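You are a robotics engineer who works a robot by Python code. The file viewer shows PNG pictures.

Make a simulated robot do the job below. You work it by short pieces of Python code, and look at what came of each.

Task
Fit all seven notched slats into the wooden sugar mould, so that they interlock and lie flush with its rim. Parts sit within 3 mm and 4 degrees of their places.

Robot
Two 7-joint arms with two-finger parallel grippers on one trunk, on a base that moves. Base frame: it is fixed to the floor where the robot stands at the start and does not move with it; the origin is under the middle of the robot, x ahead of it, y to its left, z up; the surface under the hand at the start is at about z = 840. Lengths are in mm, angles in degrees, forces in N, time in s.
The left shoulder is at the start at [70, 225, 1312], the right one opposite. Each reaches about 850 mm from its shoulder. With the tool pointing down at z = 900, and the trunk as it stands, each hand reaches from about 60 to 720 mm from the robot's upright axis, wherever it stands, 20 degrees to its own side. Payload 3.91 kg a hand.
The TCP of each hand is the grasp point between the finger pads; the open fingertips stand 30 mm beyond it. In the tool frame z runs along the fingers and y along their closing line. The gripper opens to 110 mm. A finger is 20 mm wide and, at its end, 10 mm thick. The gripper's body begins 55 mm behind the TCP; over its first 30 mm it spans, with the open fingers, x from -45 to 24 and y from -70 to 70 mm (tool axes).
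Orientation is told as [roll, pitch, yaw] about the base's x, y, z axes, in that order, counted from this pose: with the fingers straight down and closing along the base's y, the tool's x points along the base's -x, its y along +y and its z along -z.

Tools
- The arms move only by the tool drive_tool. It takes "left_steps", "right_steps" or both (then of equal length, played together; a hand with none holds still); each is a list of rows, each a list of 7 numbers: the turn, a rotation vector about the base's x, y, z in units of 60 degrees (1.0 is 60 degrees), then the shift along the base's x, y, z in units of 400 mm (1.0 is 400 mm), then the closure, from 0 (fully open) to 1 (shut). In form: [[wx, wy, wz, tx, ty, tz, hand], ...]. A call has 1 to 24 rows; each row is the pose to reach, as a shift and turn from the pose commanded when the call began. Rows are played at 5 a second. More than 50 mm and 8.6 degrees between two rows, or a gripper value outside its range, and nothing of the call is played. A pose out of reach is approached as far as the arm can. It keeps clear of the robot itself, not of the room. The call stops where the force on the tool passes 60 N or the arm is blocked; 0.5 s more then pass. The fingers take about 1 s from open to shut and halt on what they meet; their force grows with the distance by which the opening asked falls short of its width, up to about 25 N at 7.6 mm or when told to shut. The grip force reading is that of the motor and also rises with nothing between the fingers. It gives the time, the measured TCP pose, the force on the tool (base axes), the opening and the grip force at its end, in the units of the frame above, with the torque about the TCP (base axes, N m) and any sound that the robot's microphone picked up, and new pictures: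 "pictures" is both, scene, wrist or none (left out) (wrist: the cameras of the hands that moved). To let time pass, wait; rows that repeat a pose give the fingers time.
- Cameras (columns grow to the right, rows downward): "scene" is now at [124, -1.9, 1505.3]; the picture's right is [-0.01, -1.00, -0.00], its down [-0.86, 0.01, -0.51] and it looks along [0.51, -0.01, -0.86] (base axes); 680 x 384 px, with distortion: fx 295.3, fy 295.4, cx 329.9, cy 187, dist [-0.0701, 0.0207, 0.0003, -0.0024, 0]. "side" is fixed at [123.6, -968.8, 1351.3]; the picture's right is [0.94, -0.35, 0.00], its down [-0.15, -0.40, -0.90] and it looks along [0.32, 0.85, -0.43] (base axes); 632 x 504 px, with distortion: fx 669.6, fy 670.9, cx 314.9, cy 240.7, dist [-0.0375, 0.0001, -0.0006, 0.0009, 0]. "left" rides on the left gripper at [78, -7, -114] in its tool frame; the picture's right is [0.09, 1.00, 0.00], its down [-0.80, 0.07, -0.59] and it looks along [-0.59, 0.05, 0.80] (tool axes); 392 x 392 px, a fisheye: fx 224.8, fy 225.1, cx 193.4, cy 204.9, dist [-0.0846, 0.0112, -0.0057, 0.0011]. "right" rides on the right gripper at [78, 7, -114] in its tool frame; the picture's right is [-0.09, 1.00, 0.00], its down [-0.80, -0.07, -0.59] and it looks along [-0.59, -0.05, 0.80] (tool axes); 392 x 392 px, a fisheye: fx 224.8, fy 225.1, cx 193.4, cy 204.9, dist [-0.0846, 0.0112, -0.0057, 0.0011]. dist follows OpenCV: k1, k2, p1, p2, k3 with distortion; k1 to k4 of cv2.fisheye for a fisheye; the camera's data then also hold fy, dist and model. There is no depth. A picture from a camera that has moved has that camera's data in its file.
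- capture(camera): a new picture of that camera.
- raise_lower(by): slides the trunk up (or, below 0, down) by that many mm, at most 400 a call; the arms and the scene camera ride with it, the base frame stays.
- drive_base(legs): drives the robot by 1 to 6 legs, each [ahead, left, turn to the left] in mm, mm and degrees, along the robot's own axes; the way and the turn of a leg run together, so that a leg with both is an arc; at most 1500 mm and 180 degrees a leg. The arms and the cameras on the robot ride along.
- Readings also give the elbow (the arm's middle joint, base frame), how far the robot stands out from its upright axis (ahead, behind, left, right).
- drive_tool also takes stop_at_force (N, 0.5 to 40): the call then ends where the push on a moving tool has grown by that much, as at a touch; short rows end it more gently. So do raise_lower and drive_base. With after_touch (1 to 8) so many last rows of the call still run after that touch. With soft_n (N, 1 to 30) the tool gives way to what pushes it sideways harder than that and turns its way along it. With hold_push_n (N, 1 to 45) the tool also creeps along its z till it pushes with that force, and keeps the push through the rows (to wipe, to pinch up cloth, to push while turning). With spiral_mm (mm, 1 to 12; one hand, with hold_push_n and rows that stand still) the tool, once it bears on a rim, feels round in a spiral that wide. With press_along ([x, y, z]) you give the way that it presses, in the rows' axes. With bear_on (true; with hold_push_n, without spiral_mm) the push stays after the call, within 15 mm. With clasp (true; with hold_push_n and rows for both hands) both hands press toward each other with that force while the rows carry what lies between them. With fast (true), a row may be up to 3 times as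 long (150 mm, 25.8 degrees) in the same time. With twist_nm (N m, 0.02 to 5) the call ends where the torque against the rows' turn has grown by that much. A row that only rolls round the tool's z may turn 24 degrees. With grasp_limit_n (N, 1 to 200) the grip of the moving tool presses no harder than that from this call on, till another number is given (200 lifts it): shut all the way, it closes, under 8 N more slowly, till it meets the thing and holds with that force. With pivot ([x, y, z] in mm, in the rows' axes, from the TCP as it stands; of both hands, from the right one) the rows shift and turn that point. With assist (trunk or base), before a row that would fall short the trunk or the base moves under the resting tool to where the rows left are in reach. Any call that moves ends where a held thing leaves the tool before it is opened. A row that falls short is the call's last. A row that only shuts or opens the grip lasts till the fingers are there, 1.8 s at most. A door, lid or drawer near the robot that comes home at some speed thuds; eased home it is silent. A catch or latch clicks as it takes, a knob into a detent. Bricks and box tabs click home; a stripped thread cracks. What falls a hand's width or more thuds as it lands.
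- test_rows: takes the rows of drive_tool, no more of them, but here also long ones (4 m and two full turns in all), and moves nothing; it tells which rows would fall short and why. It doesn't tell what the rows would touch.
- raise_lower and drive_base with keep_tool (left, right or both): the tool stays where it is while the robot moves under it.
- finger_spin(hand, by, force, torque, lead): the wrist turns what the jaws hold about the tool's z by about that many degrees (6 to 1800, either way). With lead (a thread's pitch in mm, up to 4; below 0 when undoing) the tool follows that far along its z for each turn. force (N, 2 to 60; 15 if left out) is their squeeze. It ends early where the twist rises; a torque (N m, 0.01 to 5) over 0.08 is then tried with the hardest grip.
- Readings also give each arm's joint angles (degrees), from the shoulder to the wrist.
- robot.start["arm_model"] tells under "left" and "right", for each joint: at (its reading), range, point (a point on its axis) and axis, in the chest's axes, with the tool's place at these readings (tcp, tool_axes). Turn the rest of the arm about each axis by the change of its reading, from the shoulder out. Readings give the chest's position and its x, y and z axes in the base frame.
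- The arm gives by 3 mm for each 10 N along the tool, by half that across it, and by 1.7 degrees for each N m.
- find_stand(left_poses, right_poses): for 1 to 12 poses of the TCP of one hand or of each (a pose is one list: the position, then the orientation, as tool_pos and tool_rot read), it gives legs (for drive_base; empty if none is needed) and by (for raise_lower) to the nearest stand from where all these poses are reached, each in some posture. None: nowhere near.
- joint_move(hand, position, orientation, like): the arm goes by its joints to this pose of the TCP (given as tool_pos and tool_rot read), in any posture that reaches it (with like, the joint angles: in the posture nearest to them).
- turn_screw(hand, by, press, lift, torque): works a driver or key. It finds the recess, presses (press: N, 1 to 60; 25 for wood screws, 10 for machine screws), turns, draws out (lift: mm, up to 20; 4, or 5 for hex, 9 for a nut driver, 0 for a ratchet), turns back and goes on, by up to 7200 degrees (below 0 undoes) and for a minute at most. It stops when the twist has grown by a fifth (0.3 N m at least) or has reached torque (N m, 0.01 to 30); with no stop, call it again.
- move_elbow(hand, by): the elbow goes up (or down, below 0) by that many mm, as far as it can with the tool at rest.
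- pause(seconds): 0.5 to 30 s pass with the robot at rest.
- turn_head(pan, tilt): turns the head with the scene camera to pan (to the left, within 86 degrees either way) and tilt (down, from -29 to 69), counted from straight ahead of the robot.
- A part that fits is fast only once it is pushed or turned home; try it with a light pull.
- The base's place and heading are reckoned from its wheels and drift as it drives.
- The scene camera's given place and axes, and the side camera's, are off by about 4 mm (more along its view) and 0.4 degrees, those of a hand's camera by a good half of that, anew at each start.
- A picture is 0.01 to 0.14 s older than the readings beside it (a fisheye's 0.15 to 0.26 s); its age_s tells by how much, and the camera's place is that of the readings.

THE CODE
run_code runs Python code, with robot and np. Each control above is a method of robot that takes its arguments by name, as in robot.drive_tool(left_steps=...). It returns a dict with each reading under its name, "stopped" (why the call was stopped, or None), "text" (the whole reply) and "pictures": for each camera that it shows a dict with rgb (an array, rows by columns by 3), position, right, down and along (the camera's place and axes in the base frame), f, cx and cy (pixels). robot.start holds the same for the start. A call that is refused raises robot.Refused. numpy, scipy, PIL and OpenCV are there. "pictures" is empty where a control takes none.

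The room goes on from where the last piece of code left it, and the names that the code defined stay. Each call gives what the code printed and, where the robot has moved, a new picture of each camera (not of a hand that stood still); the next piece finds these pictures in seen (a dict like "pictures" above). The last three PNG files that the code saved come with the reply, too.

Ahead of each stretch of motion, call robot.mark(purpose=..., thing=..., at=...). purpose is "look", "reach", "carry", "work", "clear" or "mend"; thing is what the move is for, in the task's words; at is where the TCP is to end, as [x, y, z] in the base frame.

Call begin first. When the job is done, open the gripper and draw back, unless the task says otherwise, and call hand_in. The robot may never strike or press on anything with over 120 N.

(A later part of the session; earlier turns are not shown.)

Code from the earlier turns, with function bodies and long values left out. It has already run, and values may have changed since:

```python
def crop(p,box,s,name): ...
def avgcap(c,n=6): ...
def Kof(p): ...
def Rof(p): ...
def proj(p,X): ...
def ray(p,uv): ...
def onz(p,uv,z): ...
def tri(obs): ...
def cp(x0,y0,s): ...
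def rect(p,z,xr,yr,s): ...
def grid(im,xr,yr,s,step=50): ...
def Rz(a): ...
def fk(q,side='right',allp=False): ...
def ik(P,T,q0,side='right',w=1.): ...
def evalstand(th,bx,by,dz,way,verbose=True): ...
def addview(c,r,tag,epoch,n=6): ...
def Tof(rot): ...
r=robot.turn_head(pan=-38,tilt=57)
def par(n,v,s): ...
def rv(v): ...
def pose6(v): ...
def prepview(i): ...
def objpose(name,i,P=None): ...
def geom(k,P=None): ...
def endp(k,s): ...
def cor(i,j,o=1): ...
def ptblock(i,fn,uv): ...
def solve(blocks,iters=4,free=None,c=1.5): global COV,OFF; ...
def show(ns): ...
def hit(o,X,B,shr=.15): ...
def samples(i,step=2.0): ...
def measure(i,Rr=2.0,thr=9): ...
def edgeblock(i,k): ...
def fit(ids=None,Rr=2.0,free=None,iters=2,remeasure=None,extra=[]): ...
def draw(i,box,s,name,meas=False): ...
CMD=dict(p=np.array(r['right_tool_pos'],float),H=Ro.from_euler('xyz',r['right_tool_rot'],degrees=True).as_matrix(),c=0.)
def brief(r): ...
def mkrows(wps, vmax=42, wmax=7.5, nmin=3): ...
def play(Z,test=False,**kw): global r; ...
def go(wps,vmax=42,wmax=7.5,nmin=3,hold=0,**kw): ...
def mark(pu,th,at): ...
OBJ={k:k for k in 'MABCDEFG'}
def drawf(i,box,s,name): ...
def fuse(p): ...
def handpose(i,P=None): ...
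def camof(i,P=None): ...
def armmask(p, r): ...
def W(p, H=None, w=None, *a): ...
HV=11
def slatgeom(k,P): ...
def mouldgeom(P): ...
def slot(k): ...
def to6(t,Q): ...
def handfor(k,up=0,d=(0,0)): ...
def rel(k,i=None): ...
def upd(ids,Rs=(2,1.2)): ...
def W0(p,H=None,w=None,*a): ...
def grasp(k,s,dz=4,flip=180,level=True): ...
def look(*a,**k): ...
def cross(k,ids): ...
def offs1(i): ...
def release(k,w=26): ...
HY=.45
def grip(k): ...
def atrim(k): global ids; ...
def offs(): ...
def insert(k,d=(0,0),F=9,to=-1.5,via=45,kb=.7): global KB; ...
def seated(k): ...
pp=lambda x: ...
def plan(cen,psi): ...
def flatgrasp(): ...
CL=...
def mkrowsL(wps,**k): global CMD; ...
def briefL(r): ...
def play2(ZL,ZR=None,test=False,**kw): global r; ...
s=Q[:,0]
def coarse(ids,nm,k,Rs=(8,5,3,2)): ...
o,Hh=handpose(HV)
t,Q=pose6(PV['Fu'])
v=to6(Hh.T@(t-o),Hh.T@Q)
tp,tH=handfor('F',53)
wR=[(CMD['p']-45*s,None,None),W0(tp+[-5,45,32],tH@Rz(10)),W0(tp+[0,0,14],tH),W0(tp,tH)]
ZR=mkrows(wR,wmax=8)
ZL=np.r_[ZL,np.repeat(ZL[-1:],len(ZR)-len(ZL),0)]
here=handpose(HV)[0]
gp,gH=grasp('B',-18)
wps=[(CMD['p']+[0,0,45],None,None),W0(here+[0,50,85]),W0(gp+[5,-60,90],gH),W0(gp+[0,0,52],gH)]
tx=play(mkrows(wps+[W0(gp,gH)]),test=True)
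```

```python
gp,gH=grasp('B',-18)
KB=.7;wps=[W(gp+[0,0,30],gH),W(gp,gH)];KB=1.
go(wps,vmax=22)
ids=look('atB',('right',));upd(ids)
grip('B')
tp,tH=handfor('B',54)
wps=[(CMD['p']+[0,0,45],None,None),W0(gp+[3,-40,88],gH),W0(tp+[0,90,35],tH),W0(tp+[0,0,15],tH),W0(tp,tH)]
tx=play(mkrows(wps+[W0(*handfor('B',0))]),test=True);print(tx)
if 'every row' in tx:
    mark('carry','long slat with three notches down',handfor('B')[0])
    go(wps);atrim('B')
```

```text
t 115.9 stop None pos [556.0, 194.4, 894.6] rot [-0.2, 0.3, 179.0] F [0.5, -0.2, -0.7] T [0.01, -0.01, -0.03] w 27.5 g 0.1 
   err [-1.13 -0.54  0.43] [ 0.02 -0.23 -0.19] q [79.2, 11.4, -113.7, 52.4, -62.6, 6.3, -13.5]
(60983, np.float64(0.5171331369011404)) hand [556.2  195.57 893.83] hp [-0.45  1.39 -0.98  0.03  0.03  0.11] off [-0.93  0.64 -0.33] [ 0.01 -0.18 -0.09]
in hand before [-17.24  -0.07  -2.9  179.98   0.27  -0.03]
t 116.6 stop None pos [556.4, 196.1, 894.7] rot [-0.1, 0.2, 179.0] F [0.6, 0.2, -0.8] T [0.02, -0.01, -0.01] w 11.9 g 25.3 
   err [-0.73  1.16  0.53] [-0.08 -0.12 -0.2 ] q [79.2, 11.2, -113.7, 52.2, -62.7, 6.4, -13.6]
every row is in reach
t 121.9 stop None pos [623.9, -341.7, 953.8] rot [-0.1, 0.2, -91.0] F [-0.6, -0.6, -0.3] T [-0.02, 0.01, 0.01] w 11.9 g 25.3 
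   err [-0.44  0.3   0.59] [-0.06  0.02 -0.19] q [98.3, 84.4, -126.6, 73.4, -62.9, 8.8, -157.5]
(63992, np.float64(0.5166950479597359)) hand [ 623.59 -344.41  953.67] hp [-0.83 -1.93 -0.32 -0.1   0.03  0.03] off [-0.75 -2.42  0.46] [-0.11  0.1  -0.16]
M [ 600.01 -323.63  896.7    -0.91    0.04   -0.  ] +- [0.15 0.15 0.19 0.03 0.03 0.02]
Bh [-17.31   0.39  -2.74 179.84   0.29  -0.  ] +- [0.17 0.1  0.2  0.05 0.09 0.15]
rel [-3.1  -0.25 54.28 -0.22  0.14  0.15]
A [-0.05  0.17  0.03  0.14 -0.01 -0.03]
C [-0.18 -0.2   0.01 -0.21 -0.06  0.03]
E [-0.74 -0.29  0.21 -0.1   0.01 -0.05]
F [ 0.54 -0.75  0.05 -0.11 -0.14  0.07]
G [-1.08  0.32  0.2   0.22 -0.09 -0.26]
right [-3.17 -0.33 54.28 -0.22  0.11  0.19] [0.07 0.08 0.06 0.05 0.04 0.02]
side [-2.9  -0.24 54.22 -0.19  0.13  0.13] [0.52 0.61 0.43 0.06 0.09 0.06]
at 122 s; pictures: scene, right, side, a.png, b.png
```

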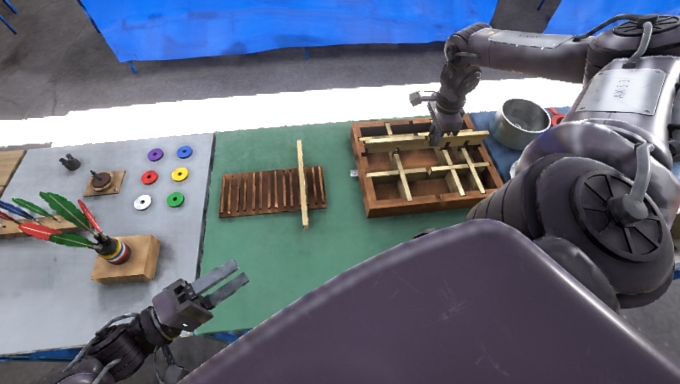

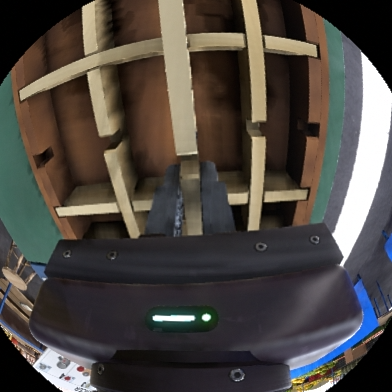

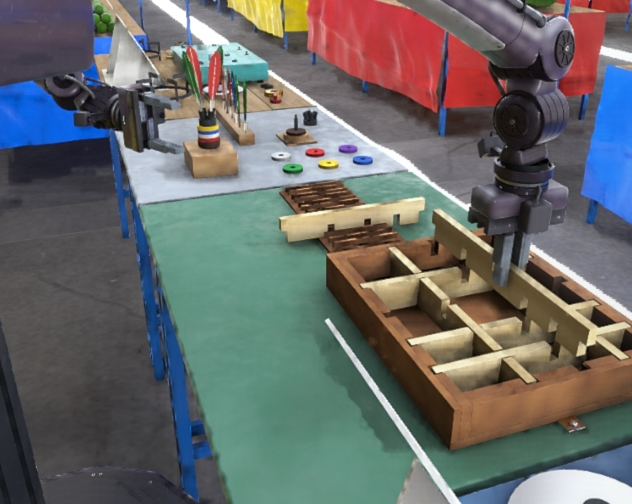

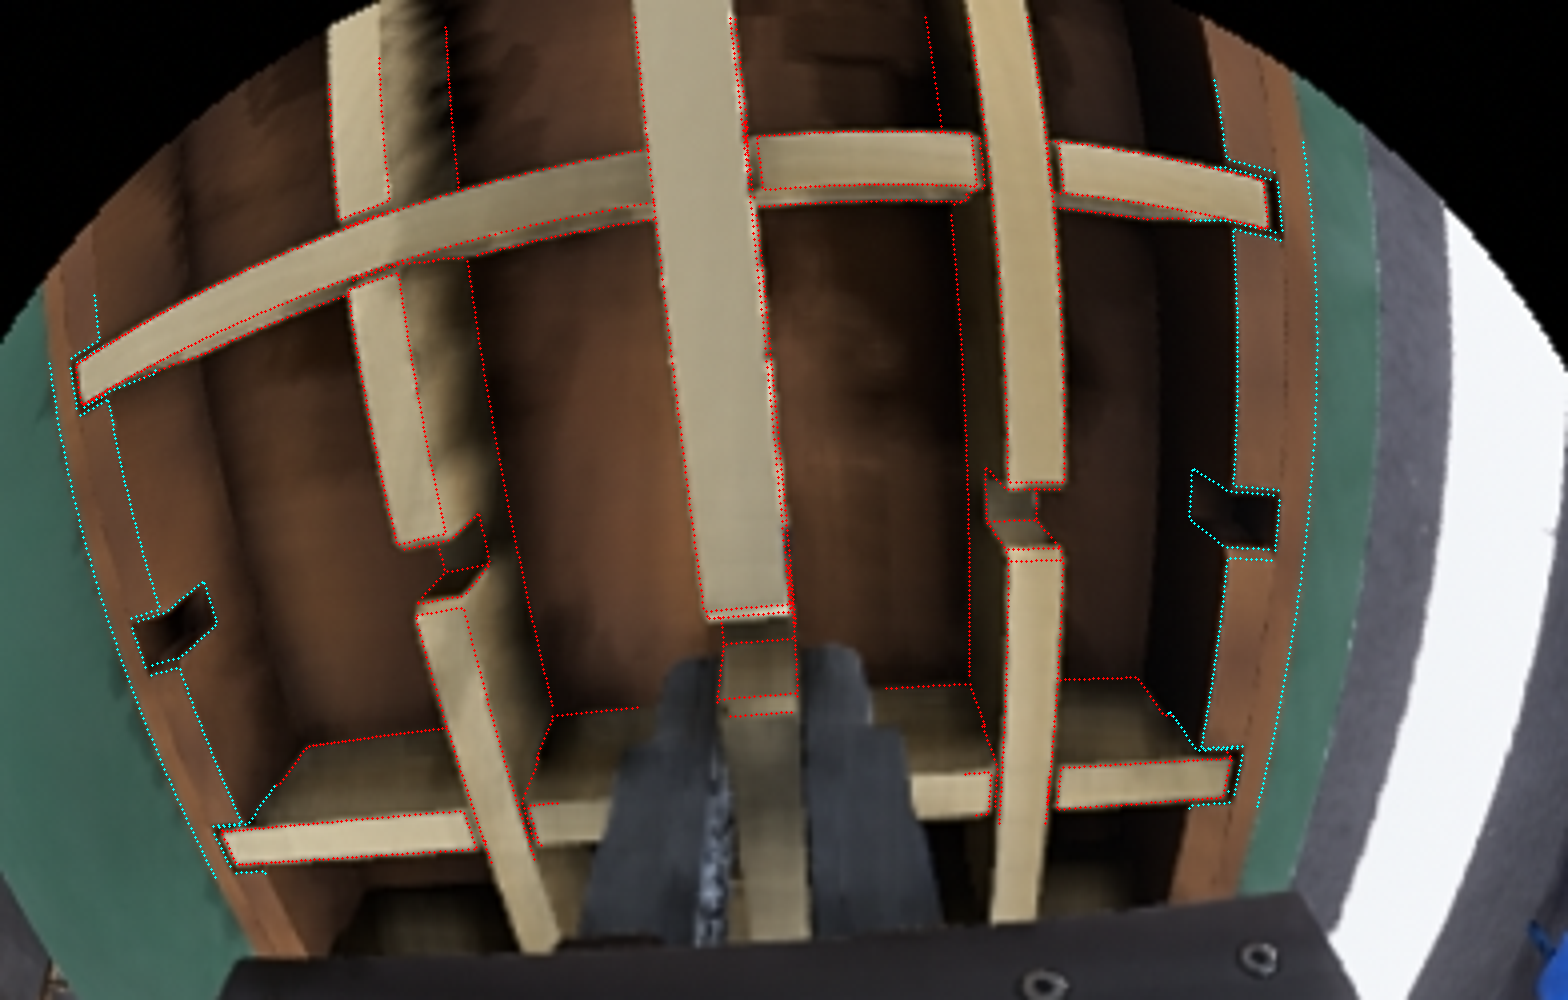

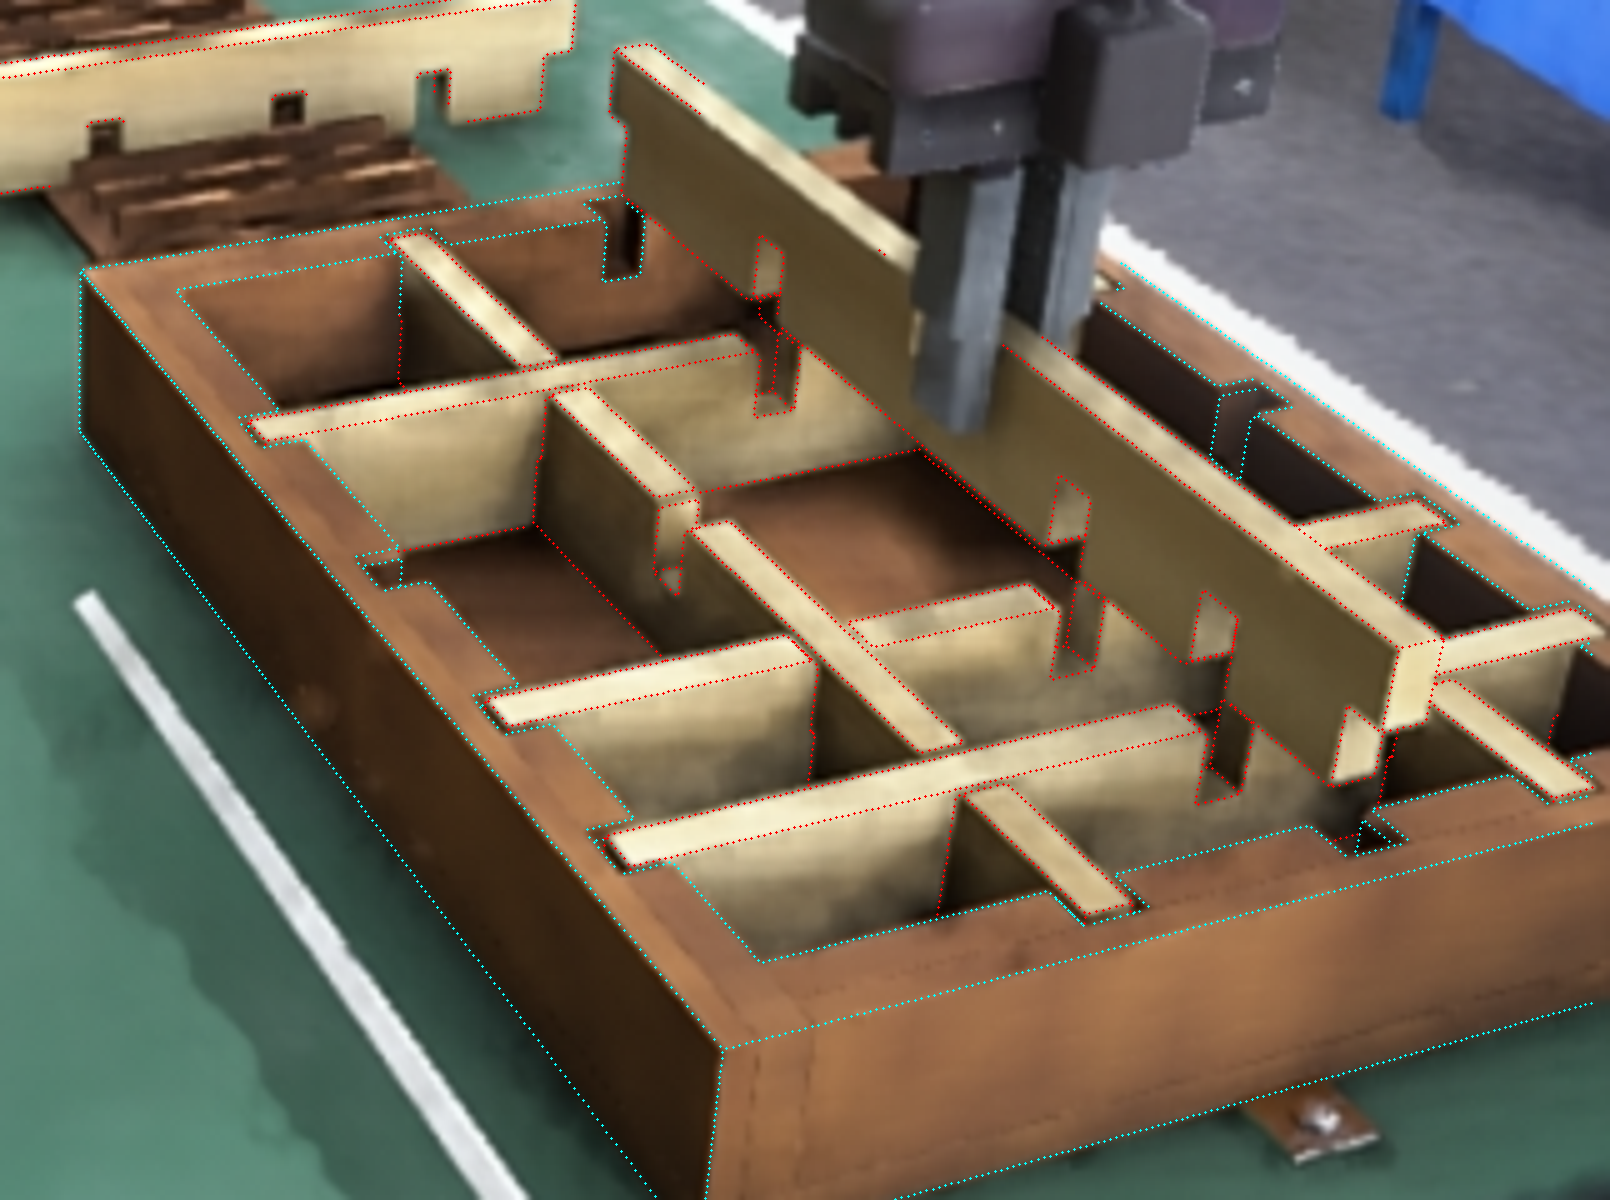

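```python
ids=insert('B',(-.3,0),to=-2,via=47,kb=.57)
```

```text
t 125.2 stop None pos [624.2, -339.1, 899.9] rot [0.1, 0.8, -90.7] F [1.9, -1.9, 5.4] T [0.18, -0.02, -0.03] w 11.9 g 25.1 
   err [0.23 1.15 2.95] [ 0.45 -0.11 -0.02] q [87.7, 78.5, -128.8, 69.0, -50.3, 13.8, -153.1]
(66447, np.float64(0.5150434300346753)) hand [ 622.86 -339.82  899.82] hp [-0.53  0.12 -0.03  0.01  0.14 -0.02] off [-1.11  0.42  2.88] [ 0.47  0.11 -0.06]
rel [ 1.22  0.54 -0.02 -0.01 -0.03  0.05] slip [ 0.4   0.07 -0.68 -0.02  0.5  -0.04]
at 125 s; pictures: scene, right, side, b.png
```

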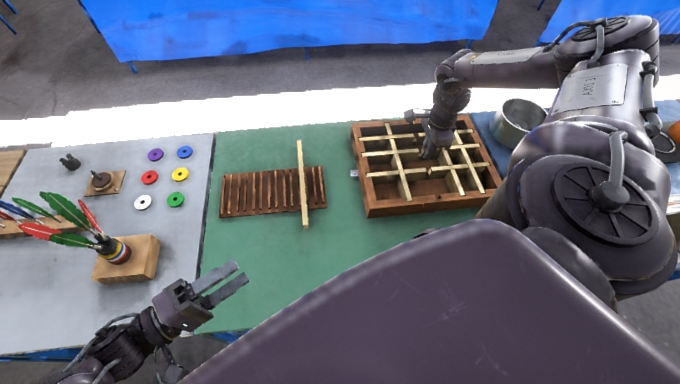

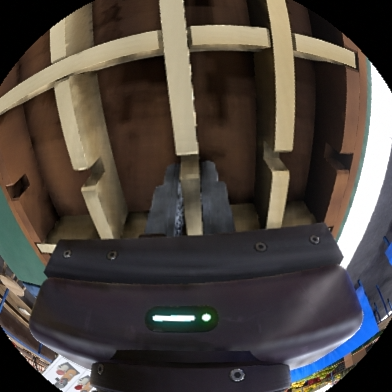

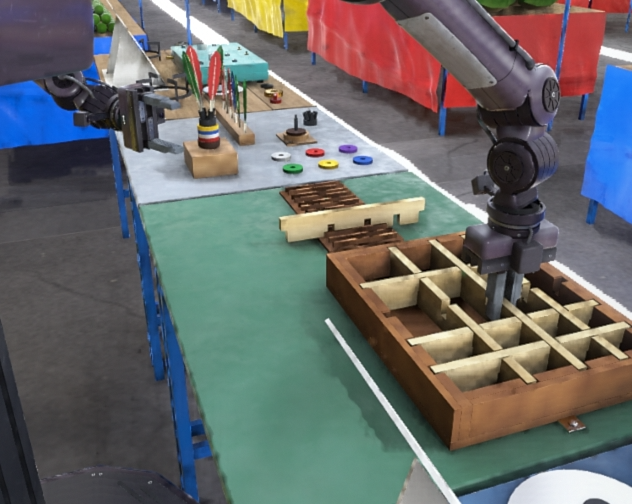

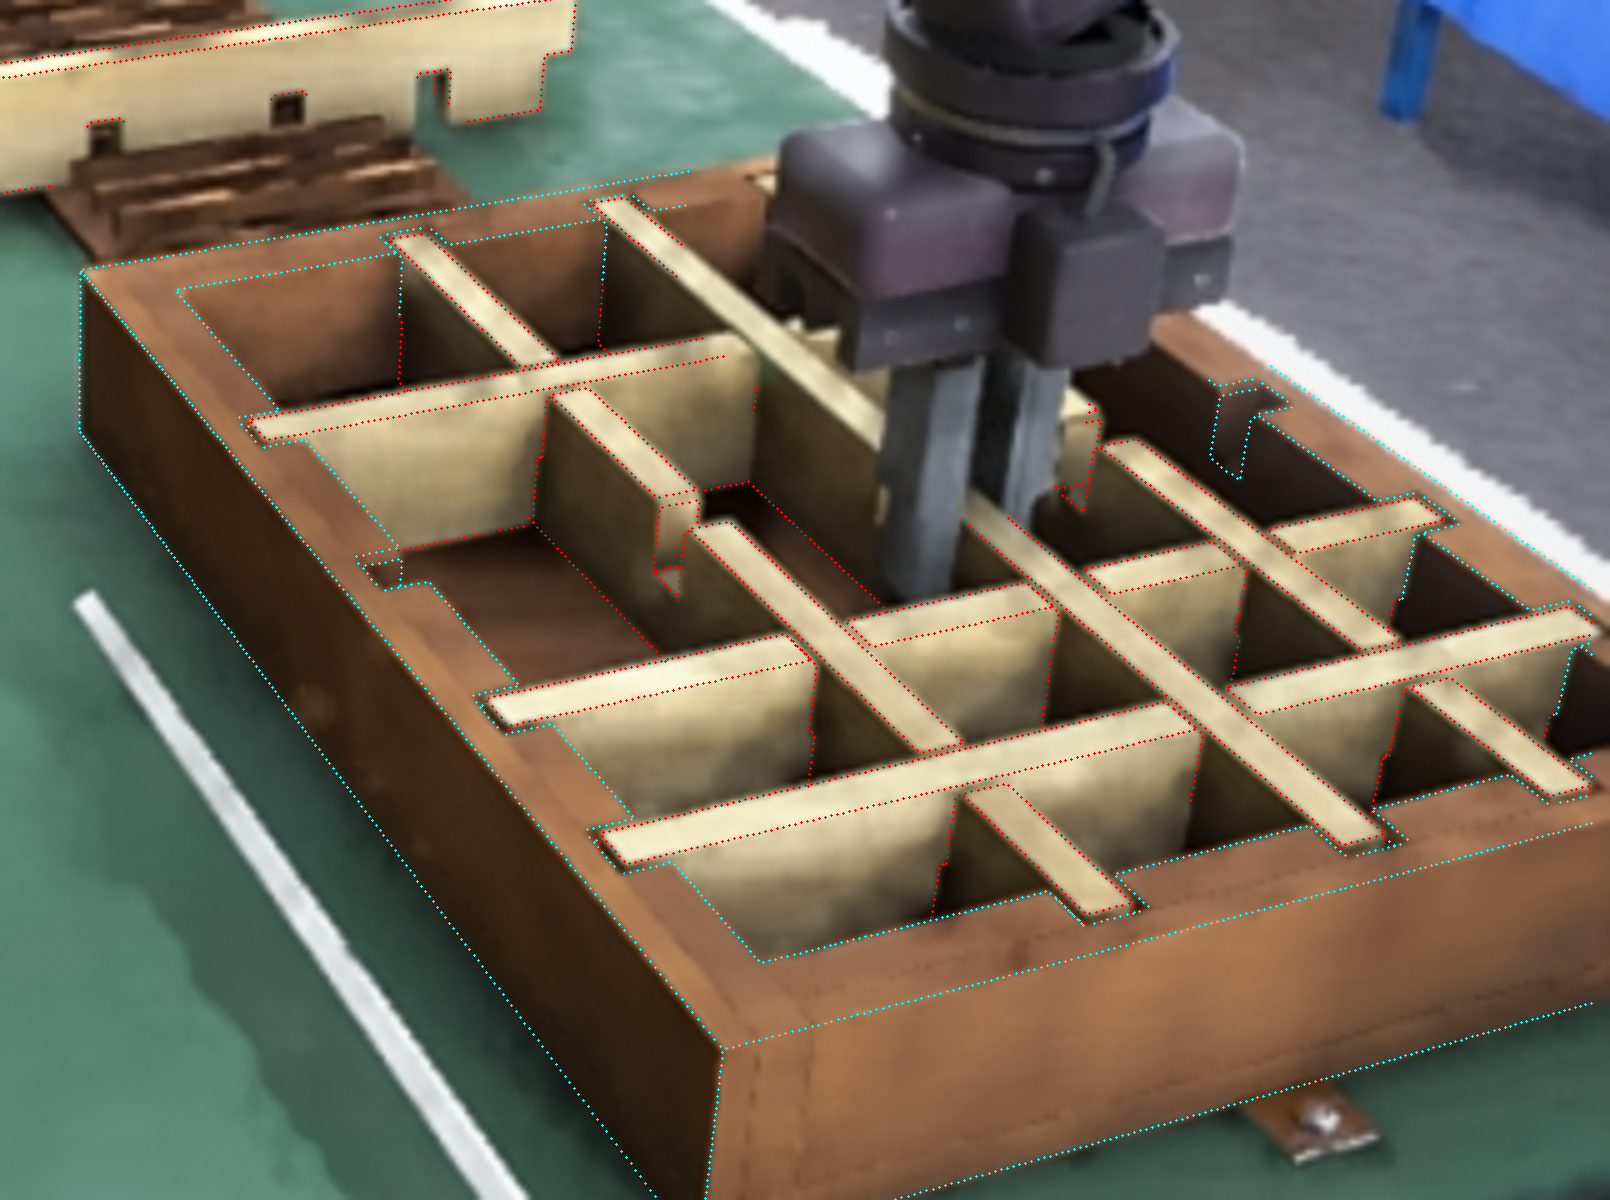

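```python
here=handpose(HV)[0]
mark('clear','long slat with three notches down',here+[0,0,45])
release('B',28)
gp,gH=grasp('D',-8)
wps=[(CMD['p']+[0,0,45],None,None),W0(here+[-5,45,80],CMD['H']@Rz(-8)),W0(gp+[5,-45,85],gH),W0(gp+[0,0,52],gH)]
tx=play(mkrows(wps+[W0(gp,gH)]),test=True);print(tx)
if 'every row' in tx:
    mark('reach','short slat with three notches down',gp)
    go(wps)
    ids=look('preD');upd(ids,(3,2,1.2));show(['D','M'])
    for j in 'ACEGFB': print(j,rel(j))
    draw(ids[0],(0,0,392,250),4,'a.png')
```

```text
t 127.0 stop None pos [624.7, -339.5, 899.6] rot [-0.3, 0.8, -90.6] F [0.0, 0.6, 0.4] T [0.0, -0.03, 0.0] w 27.9 g 0.1 
   err [0.73 0.75 2.65] [0.45 0.29 0.08] q [87.7, 78.4, -128.8, 68.8, -50.5, 14.0, -153.2]
every row is in reach
t 131.7 stop None pos [562.7, 26.8, 947.7] rot [0.0, 0.0, 179.3] F [-0.8, -0.6, 0.0] T [0.01, -0.02, 0.01] w 27.9 g 0.1 
   err [-1.17 -0.72  0.96] [ 0.   -0.05  0.19] q [85.0, 46.3, -108.7, 87.7, -67.5, -2.8, -17.0]
(68893, np.float64(0.5124301898190885)) hand [562.76  29.4  948.3 ] hp [-0.25  2.09  0.37 -0.04  0.05 -0.01] off [-1.11  1.88  1.56] [-0.1   0.04  0.09]
D [570.88  27.55 891.03  -0.94  -0.     0.02] +- [0.19 0.21 0.2  0.04 0.03 0.09]
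M [ 600.04 -323.73  896.74   -0.91    0.03   -0.  ] +- [0.14 0.14 0.17 0.03 0.03 0.02]
A [-0.17  0.17  0.07  0.15 -0.03  0.05]
C [-0.03  0.68 -0.24 -0.21 -0.21  0.58]
E [-0.65  0.52  0.07  0.08  0.06 -0.05]
G [-0.35  0.27  0.14  0.18 -0.11 -0.47]
F [-0.22  0.09  0.23 -0.12 -0.12  0.29]
B [ 0.74  0.39  0.09  0.04 -0.08 -0.07]
at 132 s; pictures: scene, right, side, a.png
```

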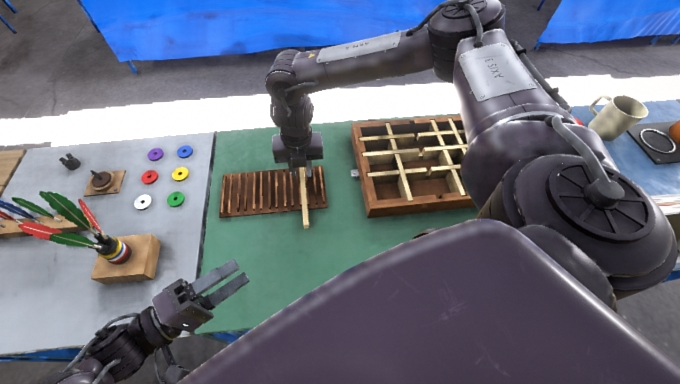

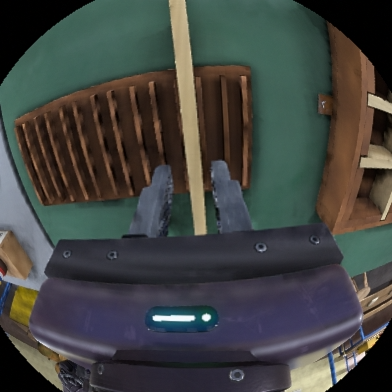

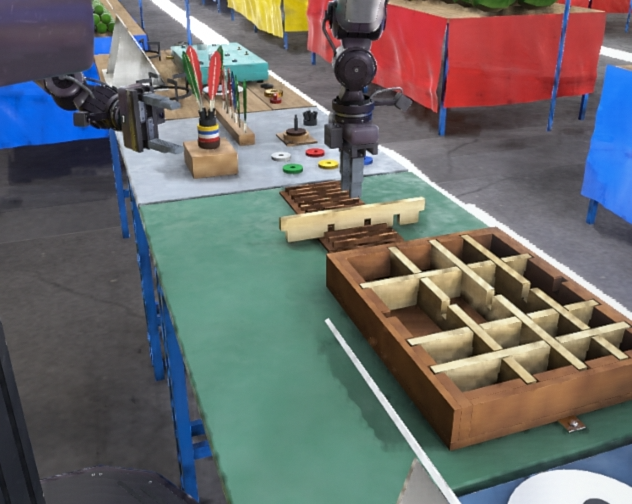

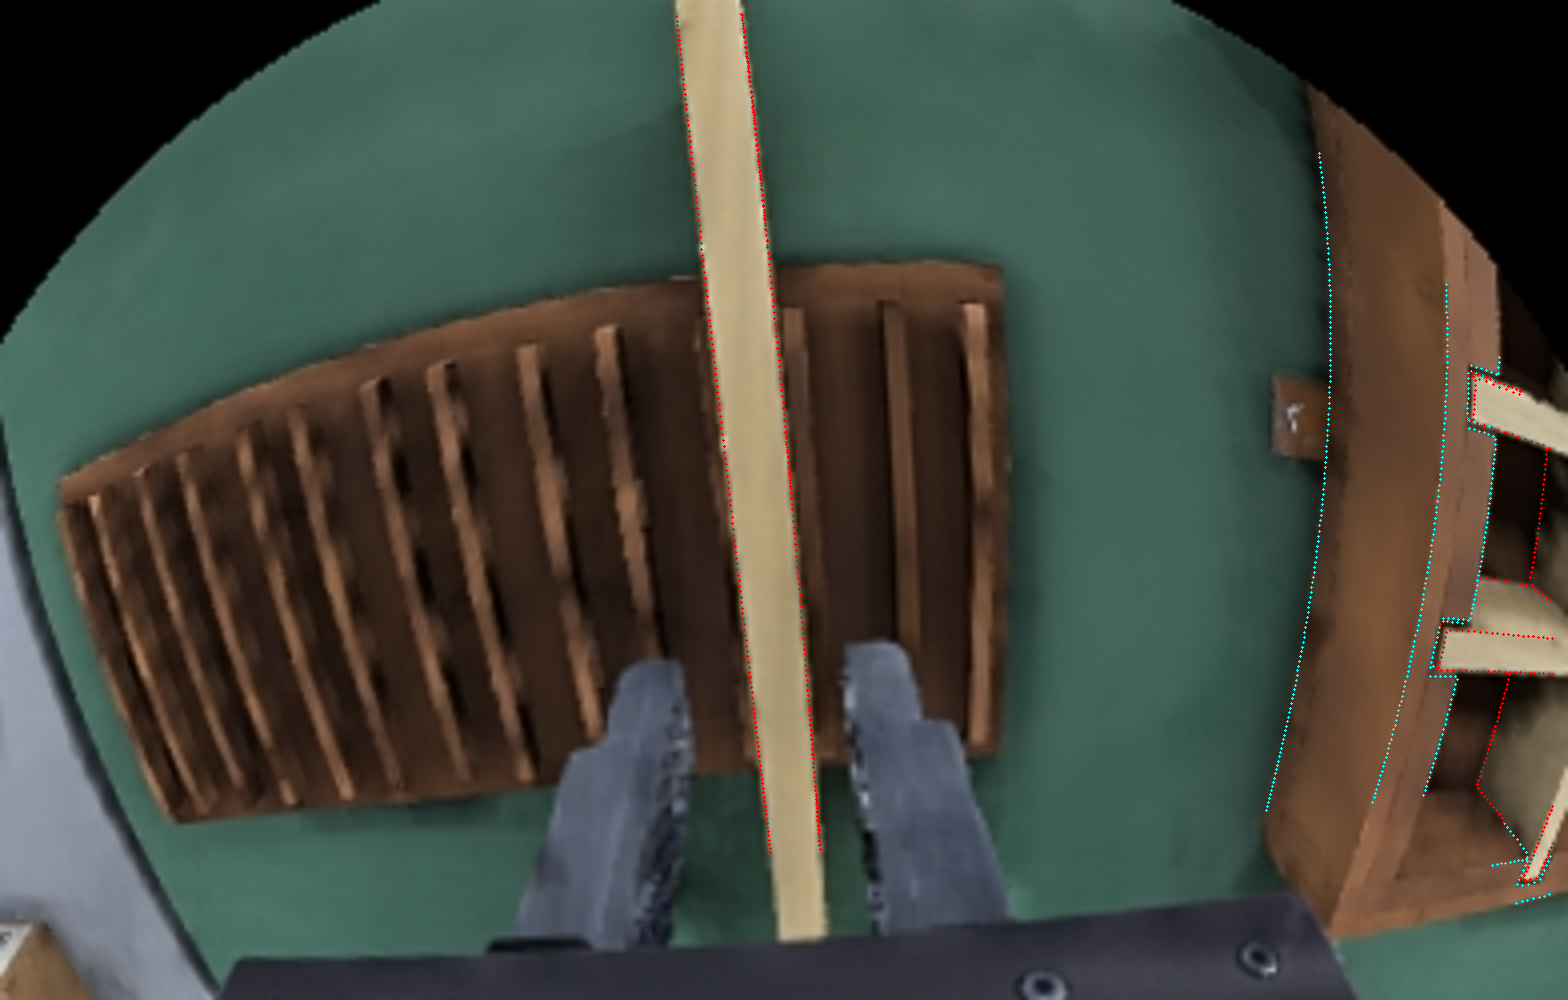

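```python
gp,gH=grasp('D',-8)
KB=.7;wps=[W(gp+[0,0,30],gH),W(gp+[0,0,.5],gH)];KB=1.
go(wps,vmax=22)
ids=look('atD',('right',));upd(ids)
grip('D')
tp,tH=handfor('D',52)
wps=[(CMD['p']+[0,0,45],None,None),W0(gp+[3,-40,85],gH),W0(tp+[0,45,30],tH),W0(tp+[0,0,14],tH),W0(tp,tH)]
tx=play(mkrows(wps+[W0(*handfor('D',0))]),test=True);print(tx)
if 'every row' in tx:
    mark('carry','short slat with three notches down',handfor('D')[0])
    go(wps,vmax=38);atrim('D')
```

```text
t 133.2 stop None pos [562.7, 27.6, 894.0] rot [0.0, 0.1, 179.3] F [0.0, -0.6, 0.1] T [0.01, 0.0, -0.03] w 27.9 g 0.1 
   err [-1.27  0.99 -0.35] [-0.07 -0.09  0.22] q [79.7, 42.7, -111.6, 81.5, -60.6, -3.6, -19.2]
(69095, np.float64(0.5138429793149195)) hand [562.34  27.56 895.16] hp [-0.24  0.07  0.09 -0.07  0.02 -0.  ] off [-1.62  0.96  0.81] [-0.22  0.01  0.14]
in hand before [ -8.54  -0.11  -4.13 179.84   0.01   0.18]
t 133.9 stop None pos [562.6, 27.2, 894.2] rot [0.0, 0.0, 179.3] F [-0.9, -1.0, 0.9] T [-0.01, -0.03, -0.03] w 11.6 g 24.9 
   err [-1.37  0.59 -0.15] [-0.07  0.01  0.22] q [79.7, 42.7, -111.6, 81.5, -60.6, -3.5, -19.2]
every row is in reach
t 137.8 stop None pos [591.1, -319.9, 951.4] rot [0.0, 0.0, 179.3] F [-0.1, 0.3, -0.4] T [-0.03, 0.01, 0.02] w 11.5 g 25.0 
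   err [-1.46  0.35 -1.17] [-0.   -0.07  0.11] q [85.1, 89.5, -111.3, 84.1, -63.9, 2.5, -63.3]
(72488, np.float64(0.5123745040641865)) hand [ 591.85 -319.99  952.22] hp [ 0.2  -0.56  0.13 -0.02 -0.02 -0.06] off [-0.72  0.26 -0.35] [-0.06 -0.03  0.01]
M [ 600.03 -323.72  896.73   -0.91    0.03   -0.  ] +- [0.13 0.13 0.17 0.03 0.03 0.02]
Dh [ -7.36   0.38  -3.75 179.88   0.    -0.  ] +- [0.2  0.1  0.2  0.07 0.1  0.17]
rel [-0.91 -0.39 51.73 -0.    0.01 -0.06]
A [ 0.05  0.01 -0.08  0.17 -0.06  0.01]
B [ 0.76  0.38  0.12  0.02 -0.07 -0.07]
C [-0.14  0.41 -0.02 -0.08 -0.1   0.24]
E [-0.57  0.47  0.08  0.02  0.04  0.05]
F [-0.02  0.35 -0.01 -0.08 -0.1   0.19]
G [-0.25  0.22  0.11  0.16 -0.1  -0.69]
right [-0.91 -0.41 51.73 -0.    0.01 -0.06] [0.07 0.06 0.06 0.03 0.04 0.01]
side [-0.93 -0.41 51.75  0.03  0.03 -0.07] [0.44 0.65 0.42 0.1  0.07 0.1 ]
at 138 s; pictures: scene, right, side, a.png, b.png
```

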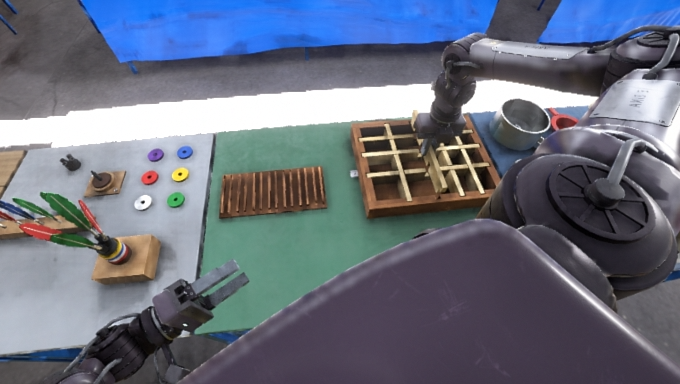

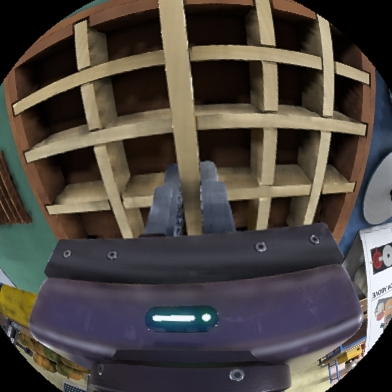

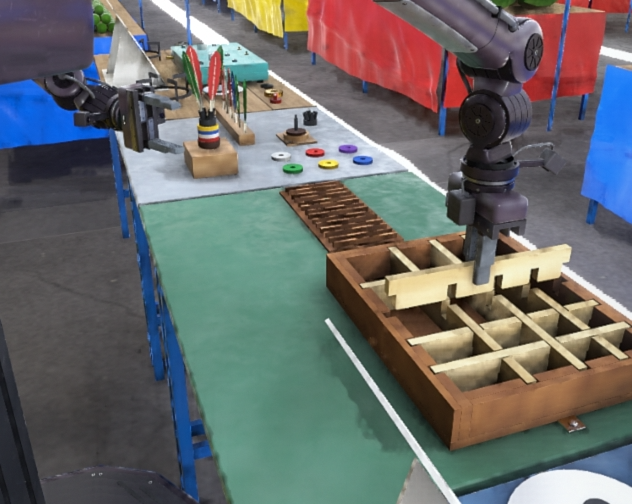

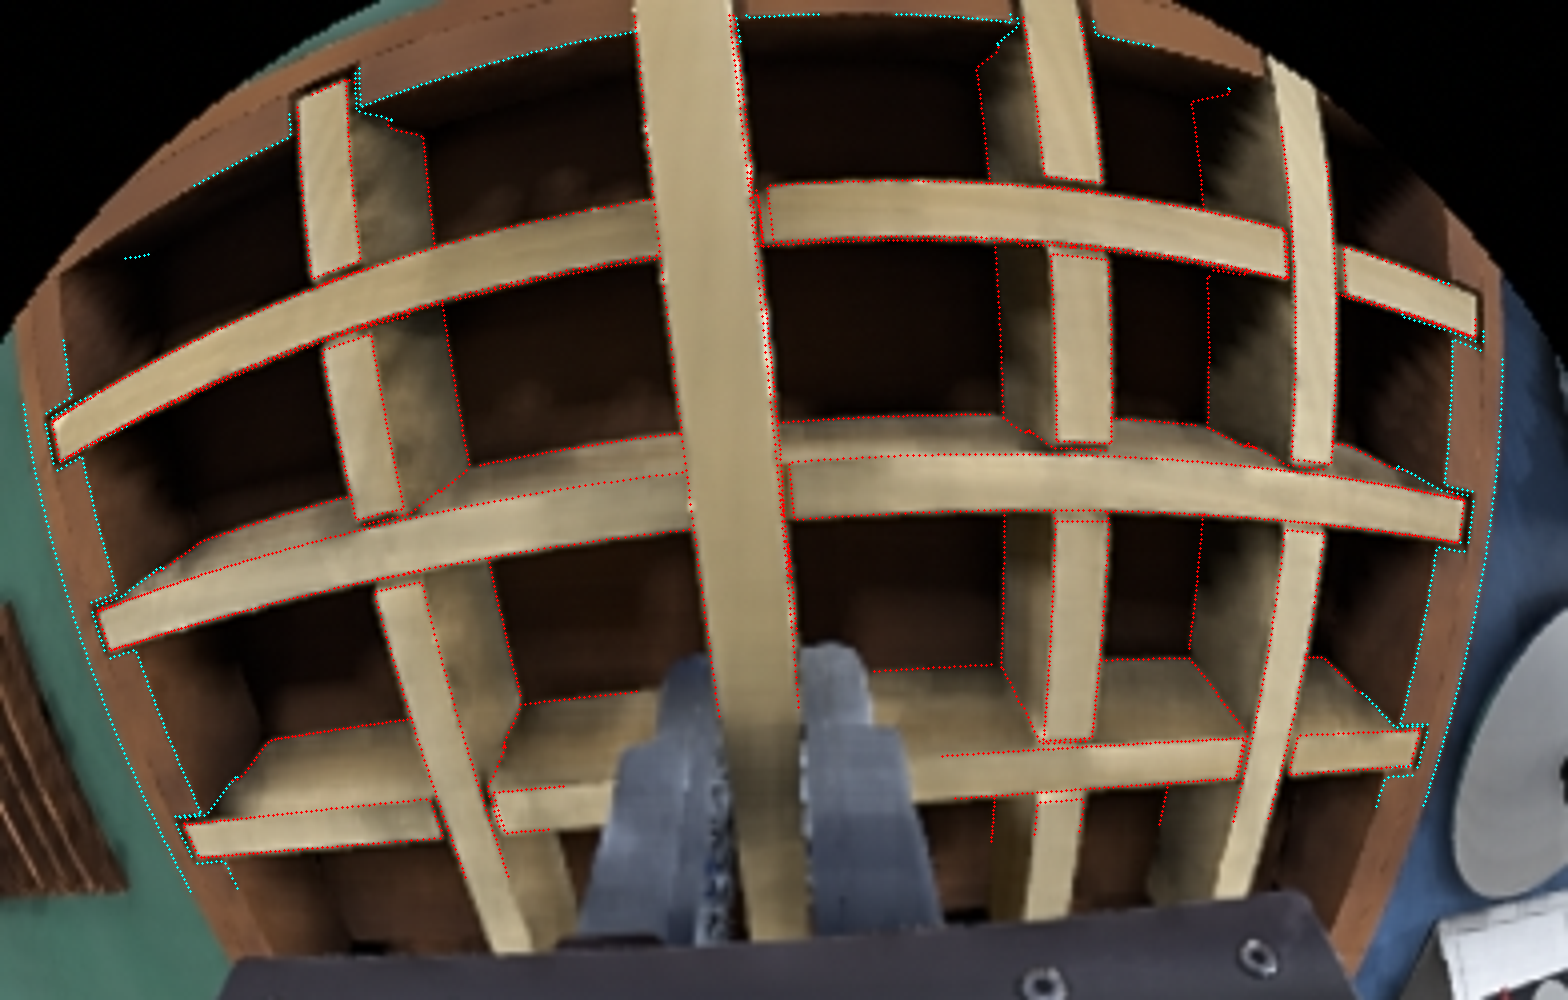

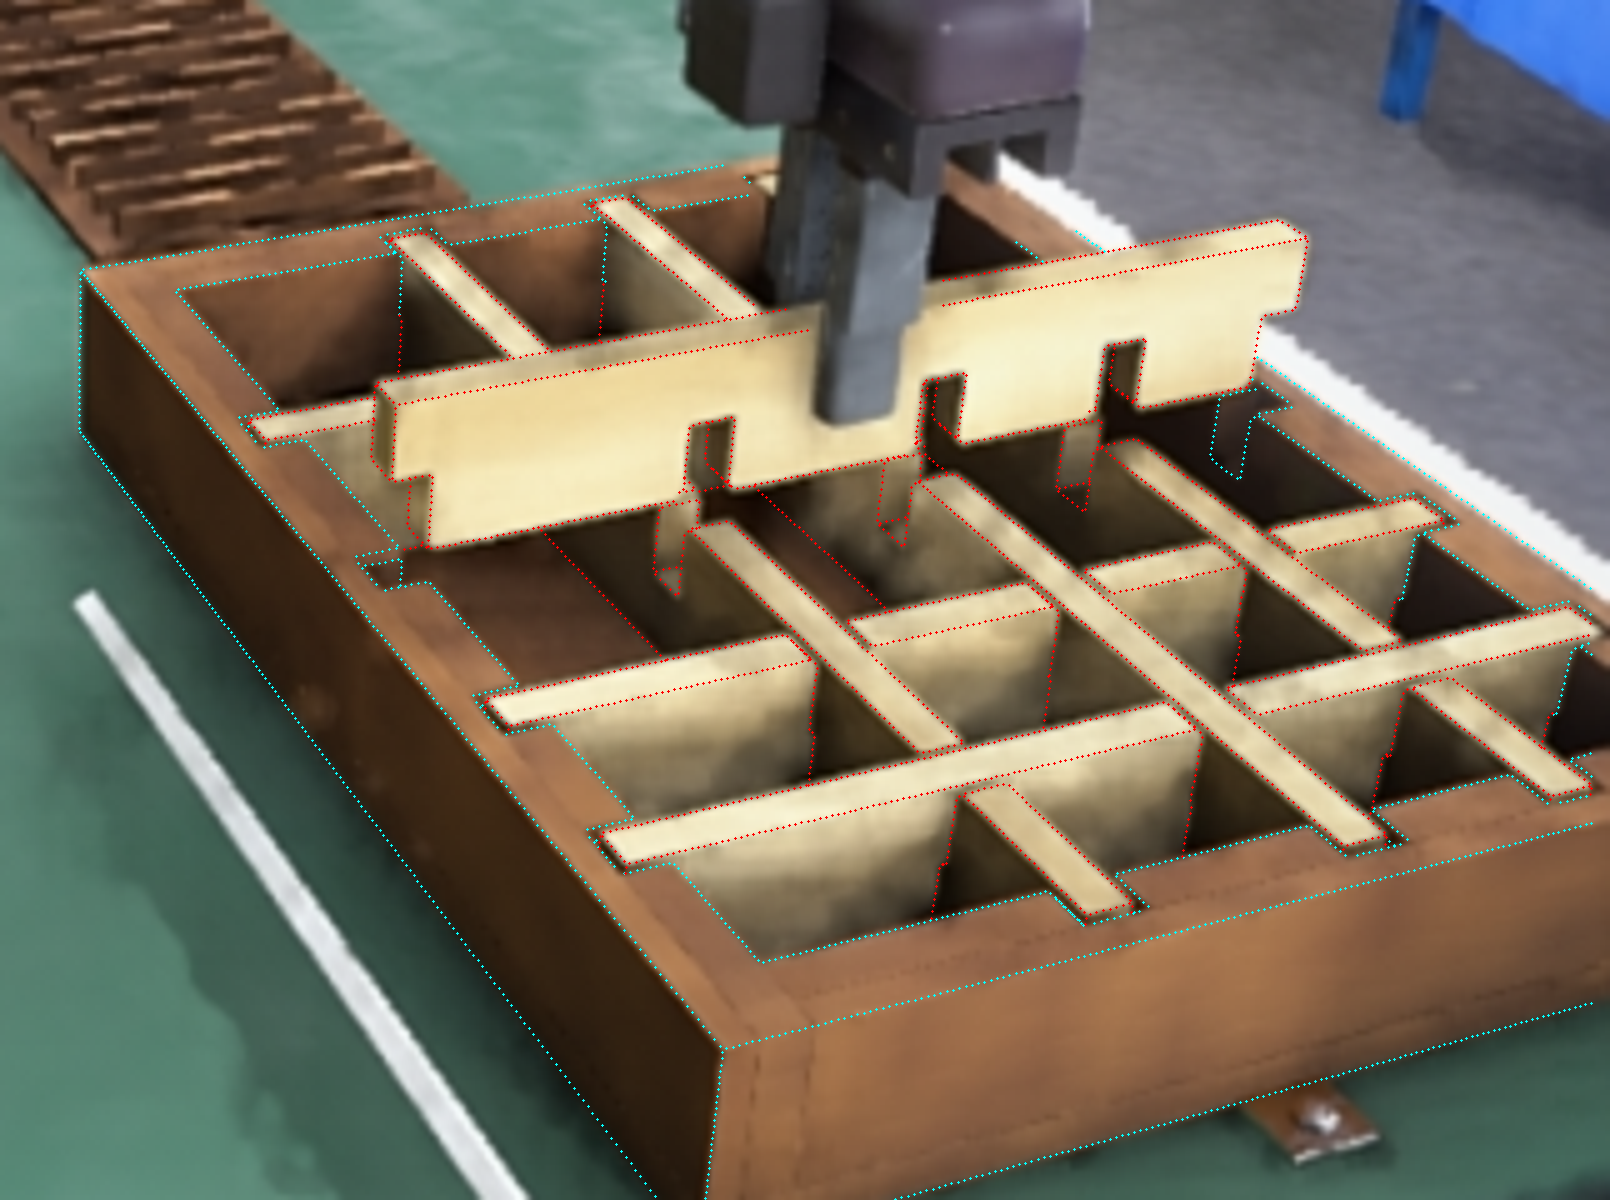

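```python
ids=insert('D',(-.1,0),to=-2,via=46,kb=.6)
```

```text
t 141.1 stop None pos [591.4, -318.4, 900.1] rot [0.0, 0.0, 179.2] F [-1.9, -0.9, 6.3] T [-0.01, -0.02, -0.03] w 11.5 g 24.7 
   err [-2.07  1.65  1.52] [-0.04 -0.06  0.02] q [77.7, 83.6, -114.7, 78.5, -53.4, 5.5, -61.4]
(74939, np.float64(0.5102996641314489)) hand [ 592.59 -319.02  900.69] hp [ 0.85  0.01 -0.2  -0.01 -0.04 -0.03] off [-0.87  1.03  2.11] [-0.1  -0.04 -0.05]
rel [ 0.01  0.64 -0.02 -0.1  -0.09 -0.08] slip [-0.15 -0.05 -0.22 -0.02 -0.09 -0.02]
at 141 s; pictures: scene, right, side, b.png
```

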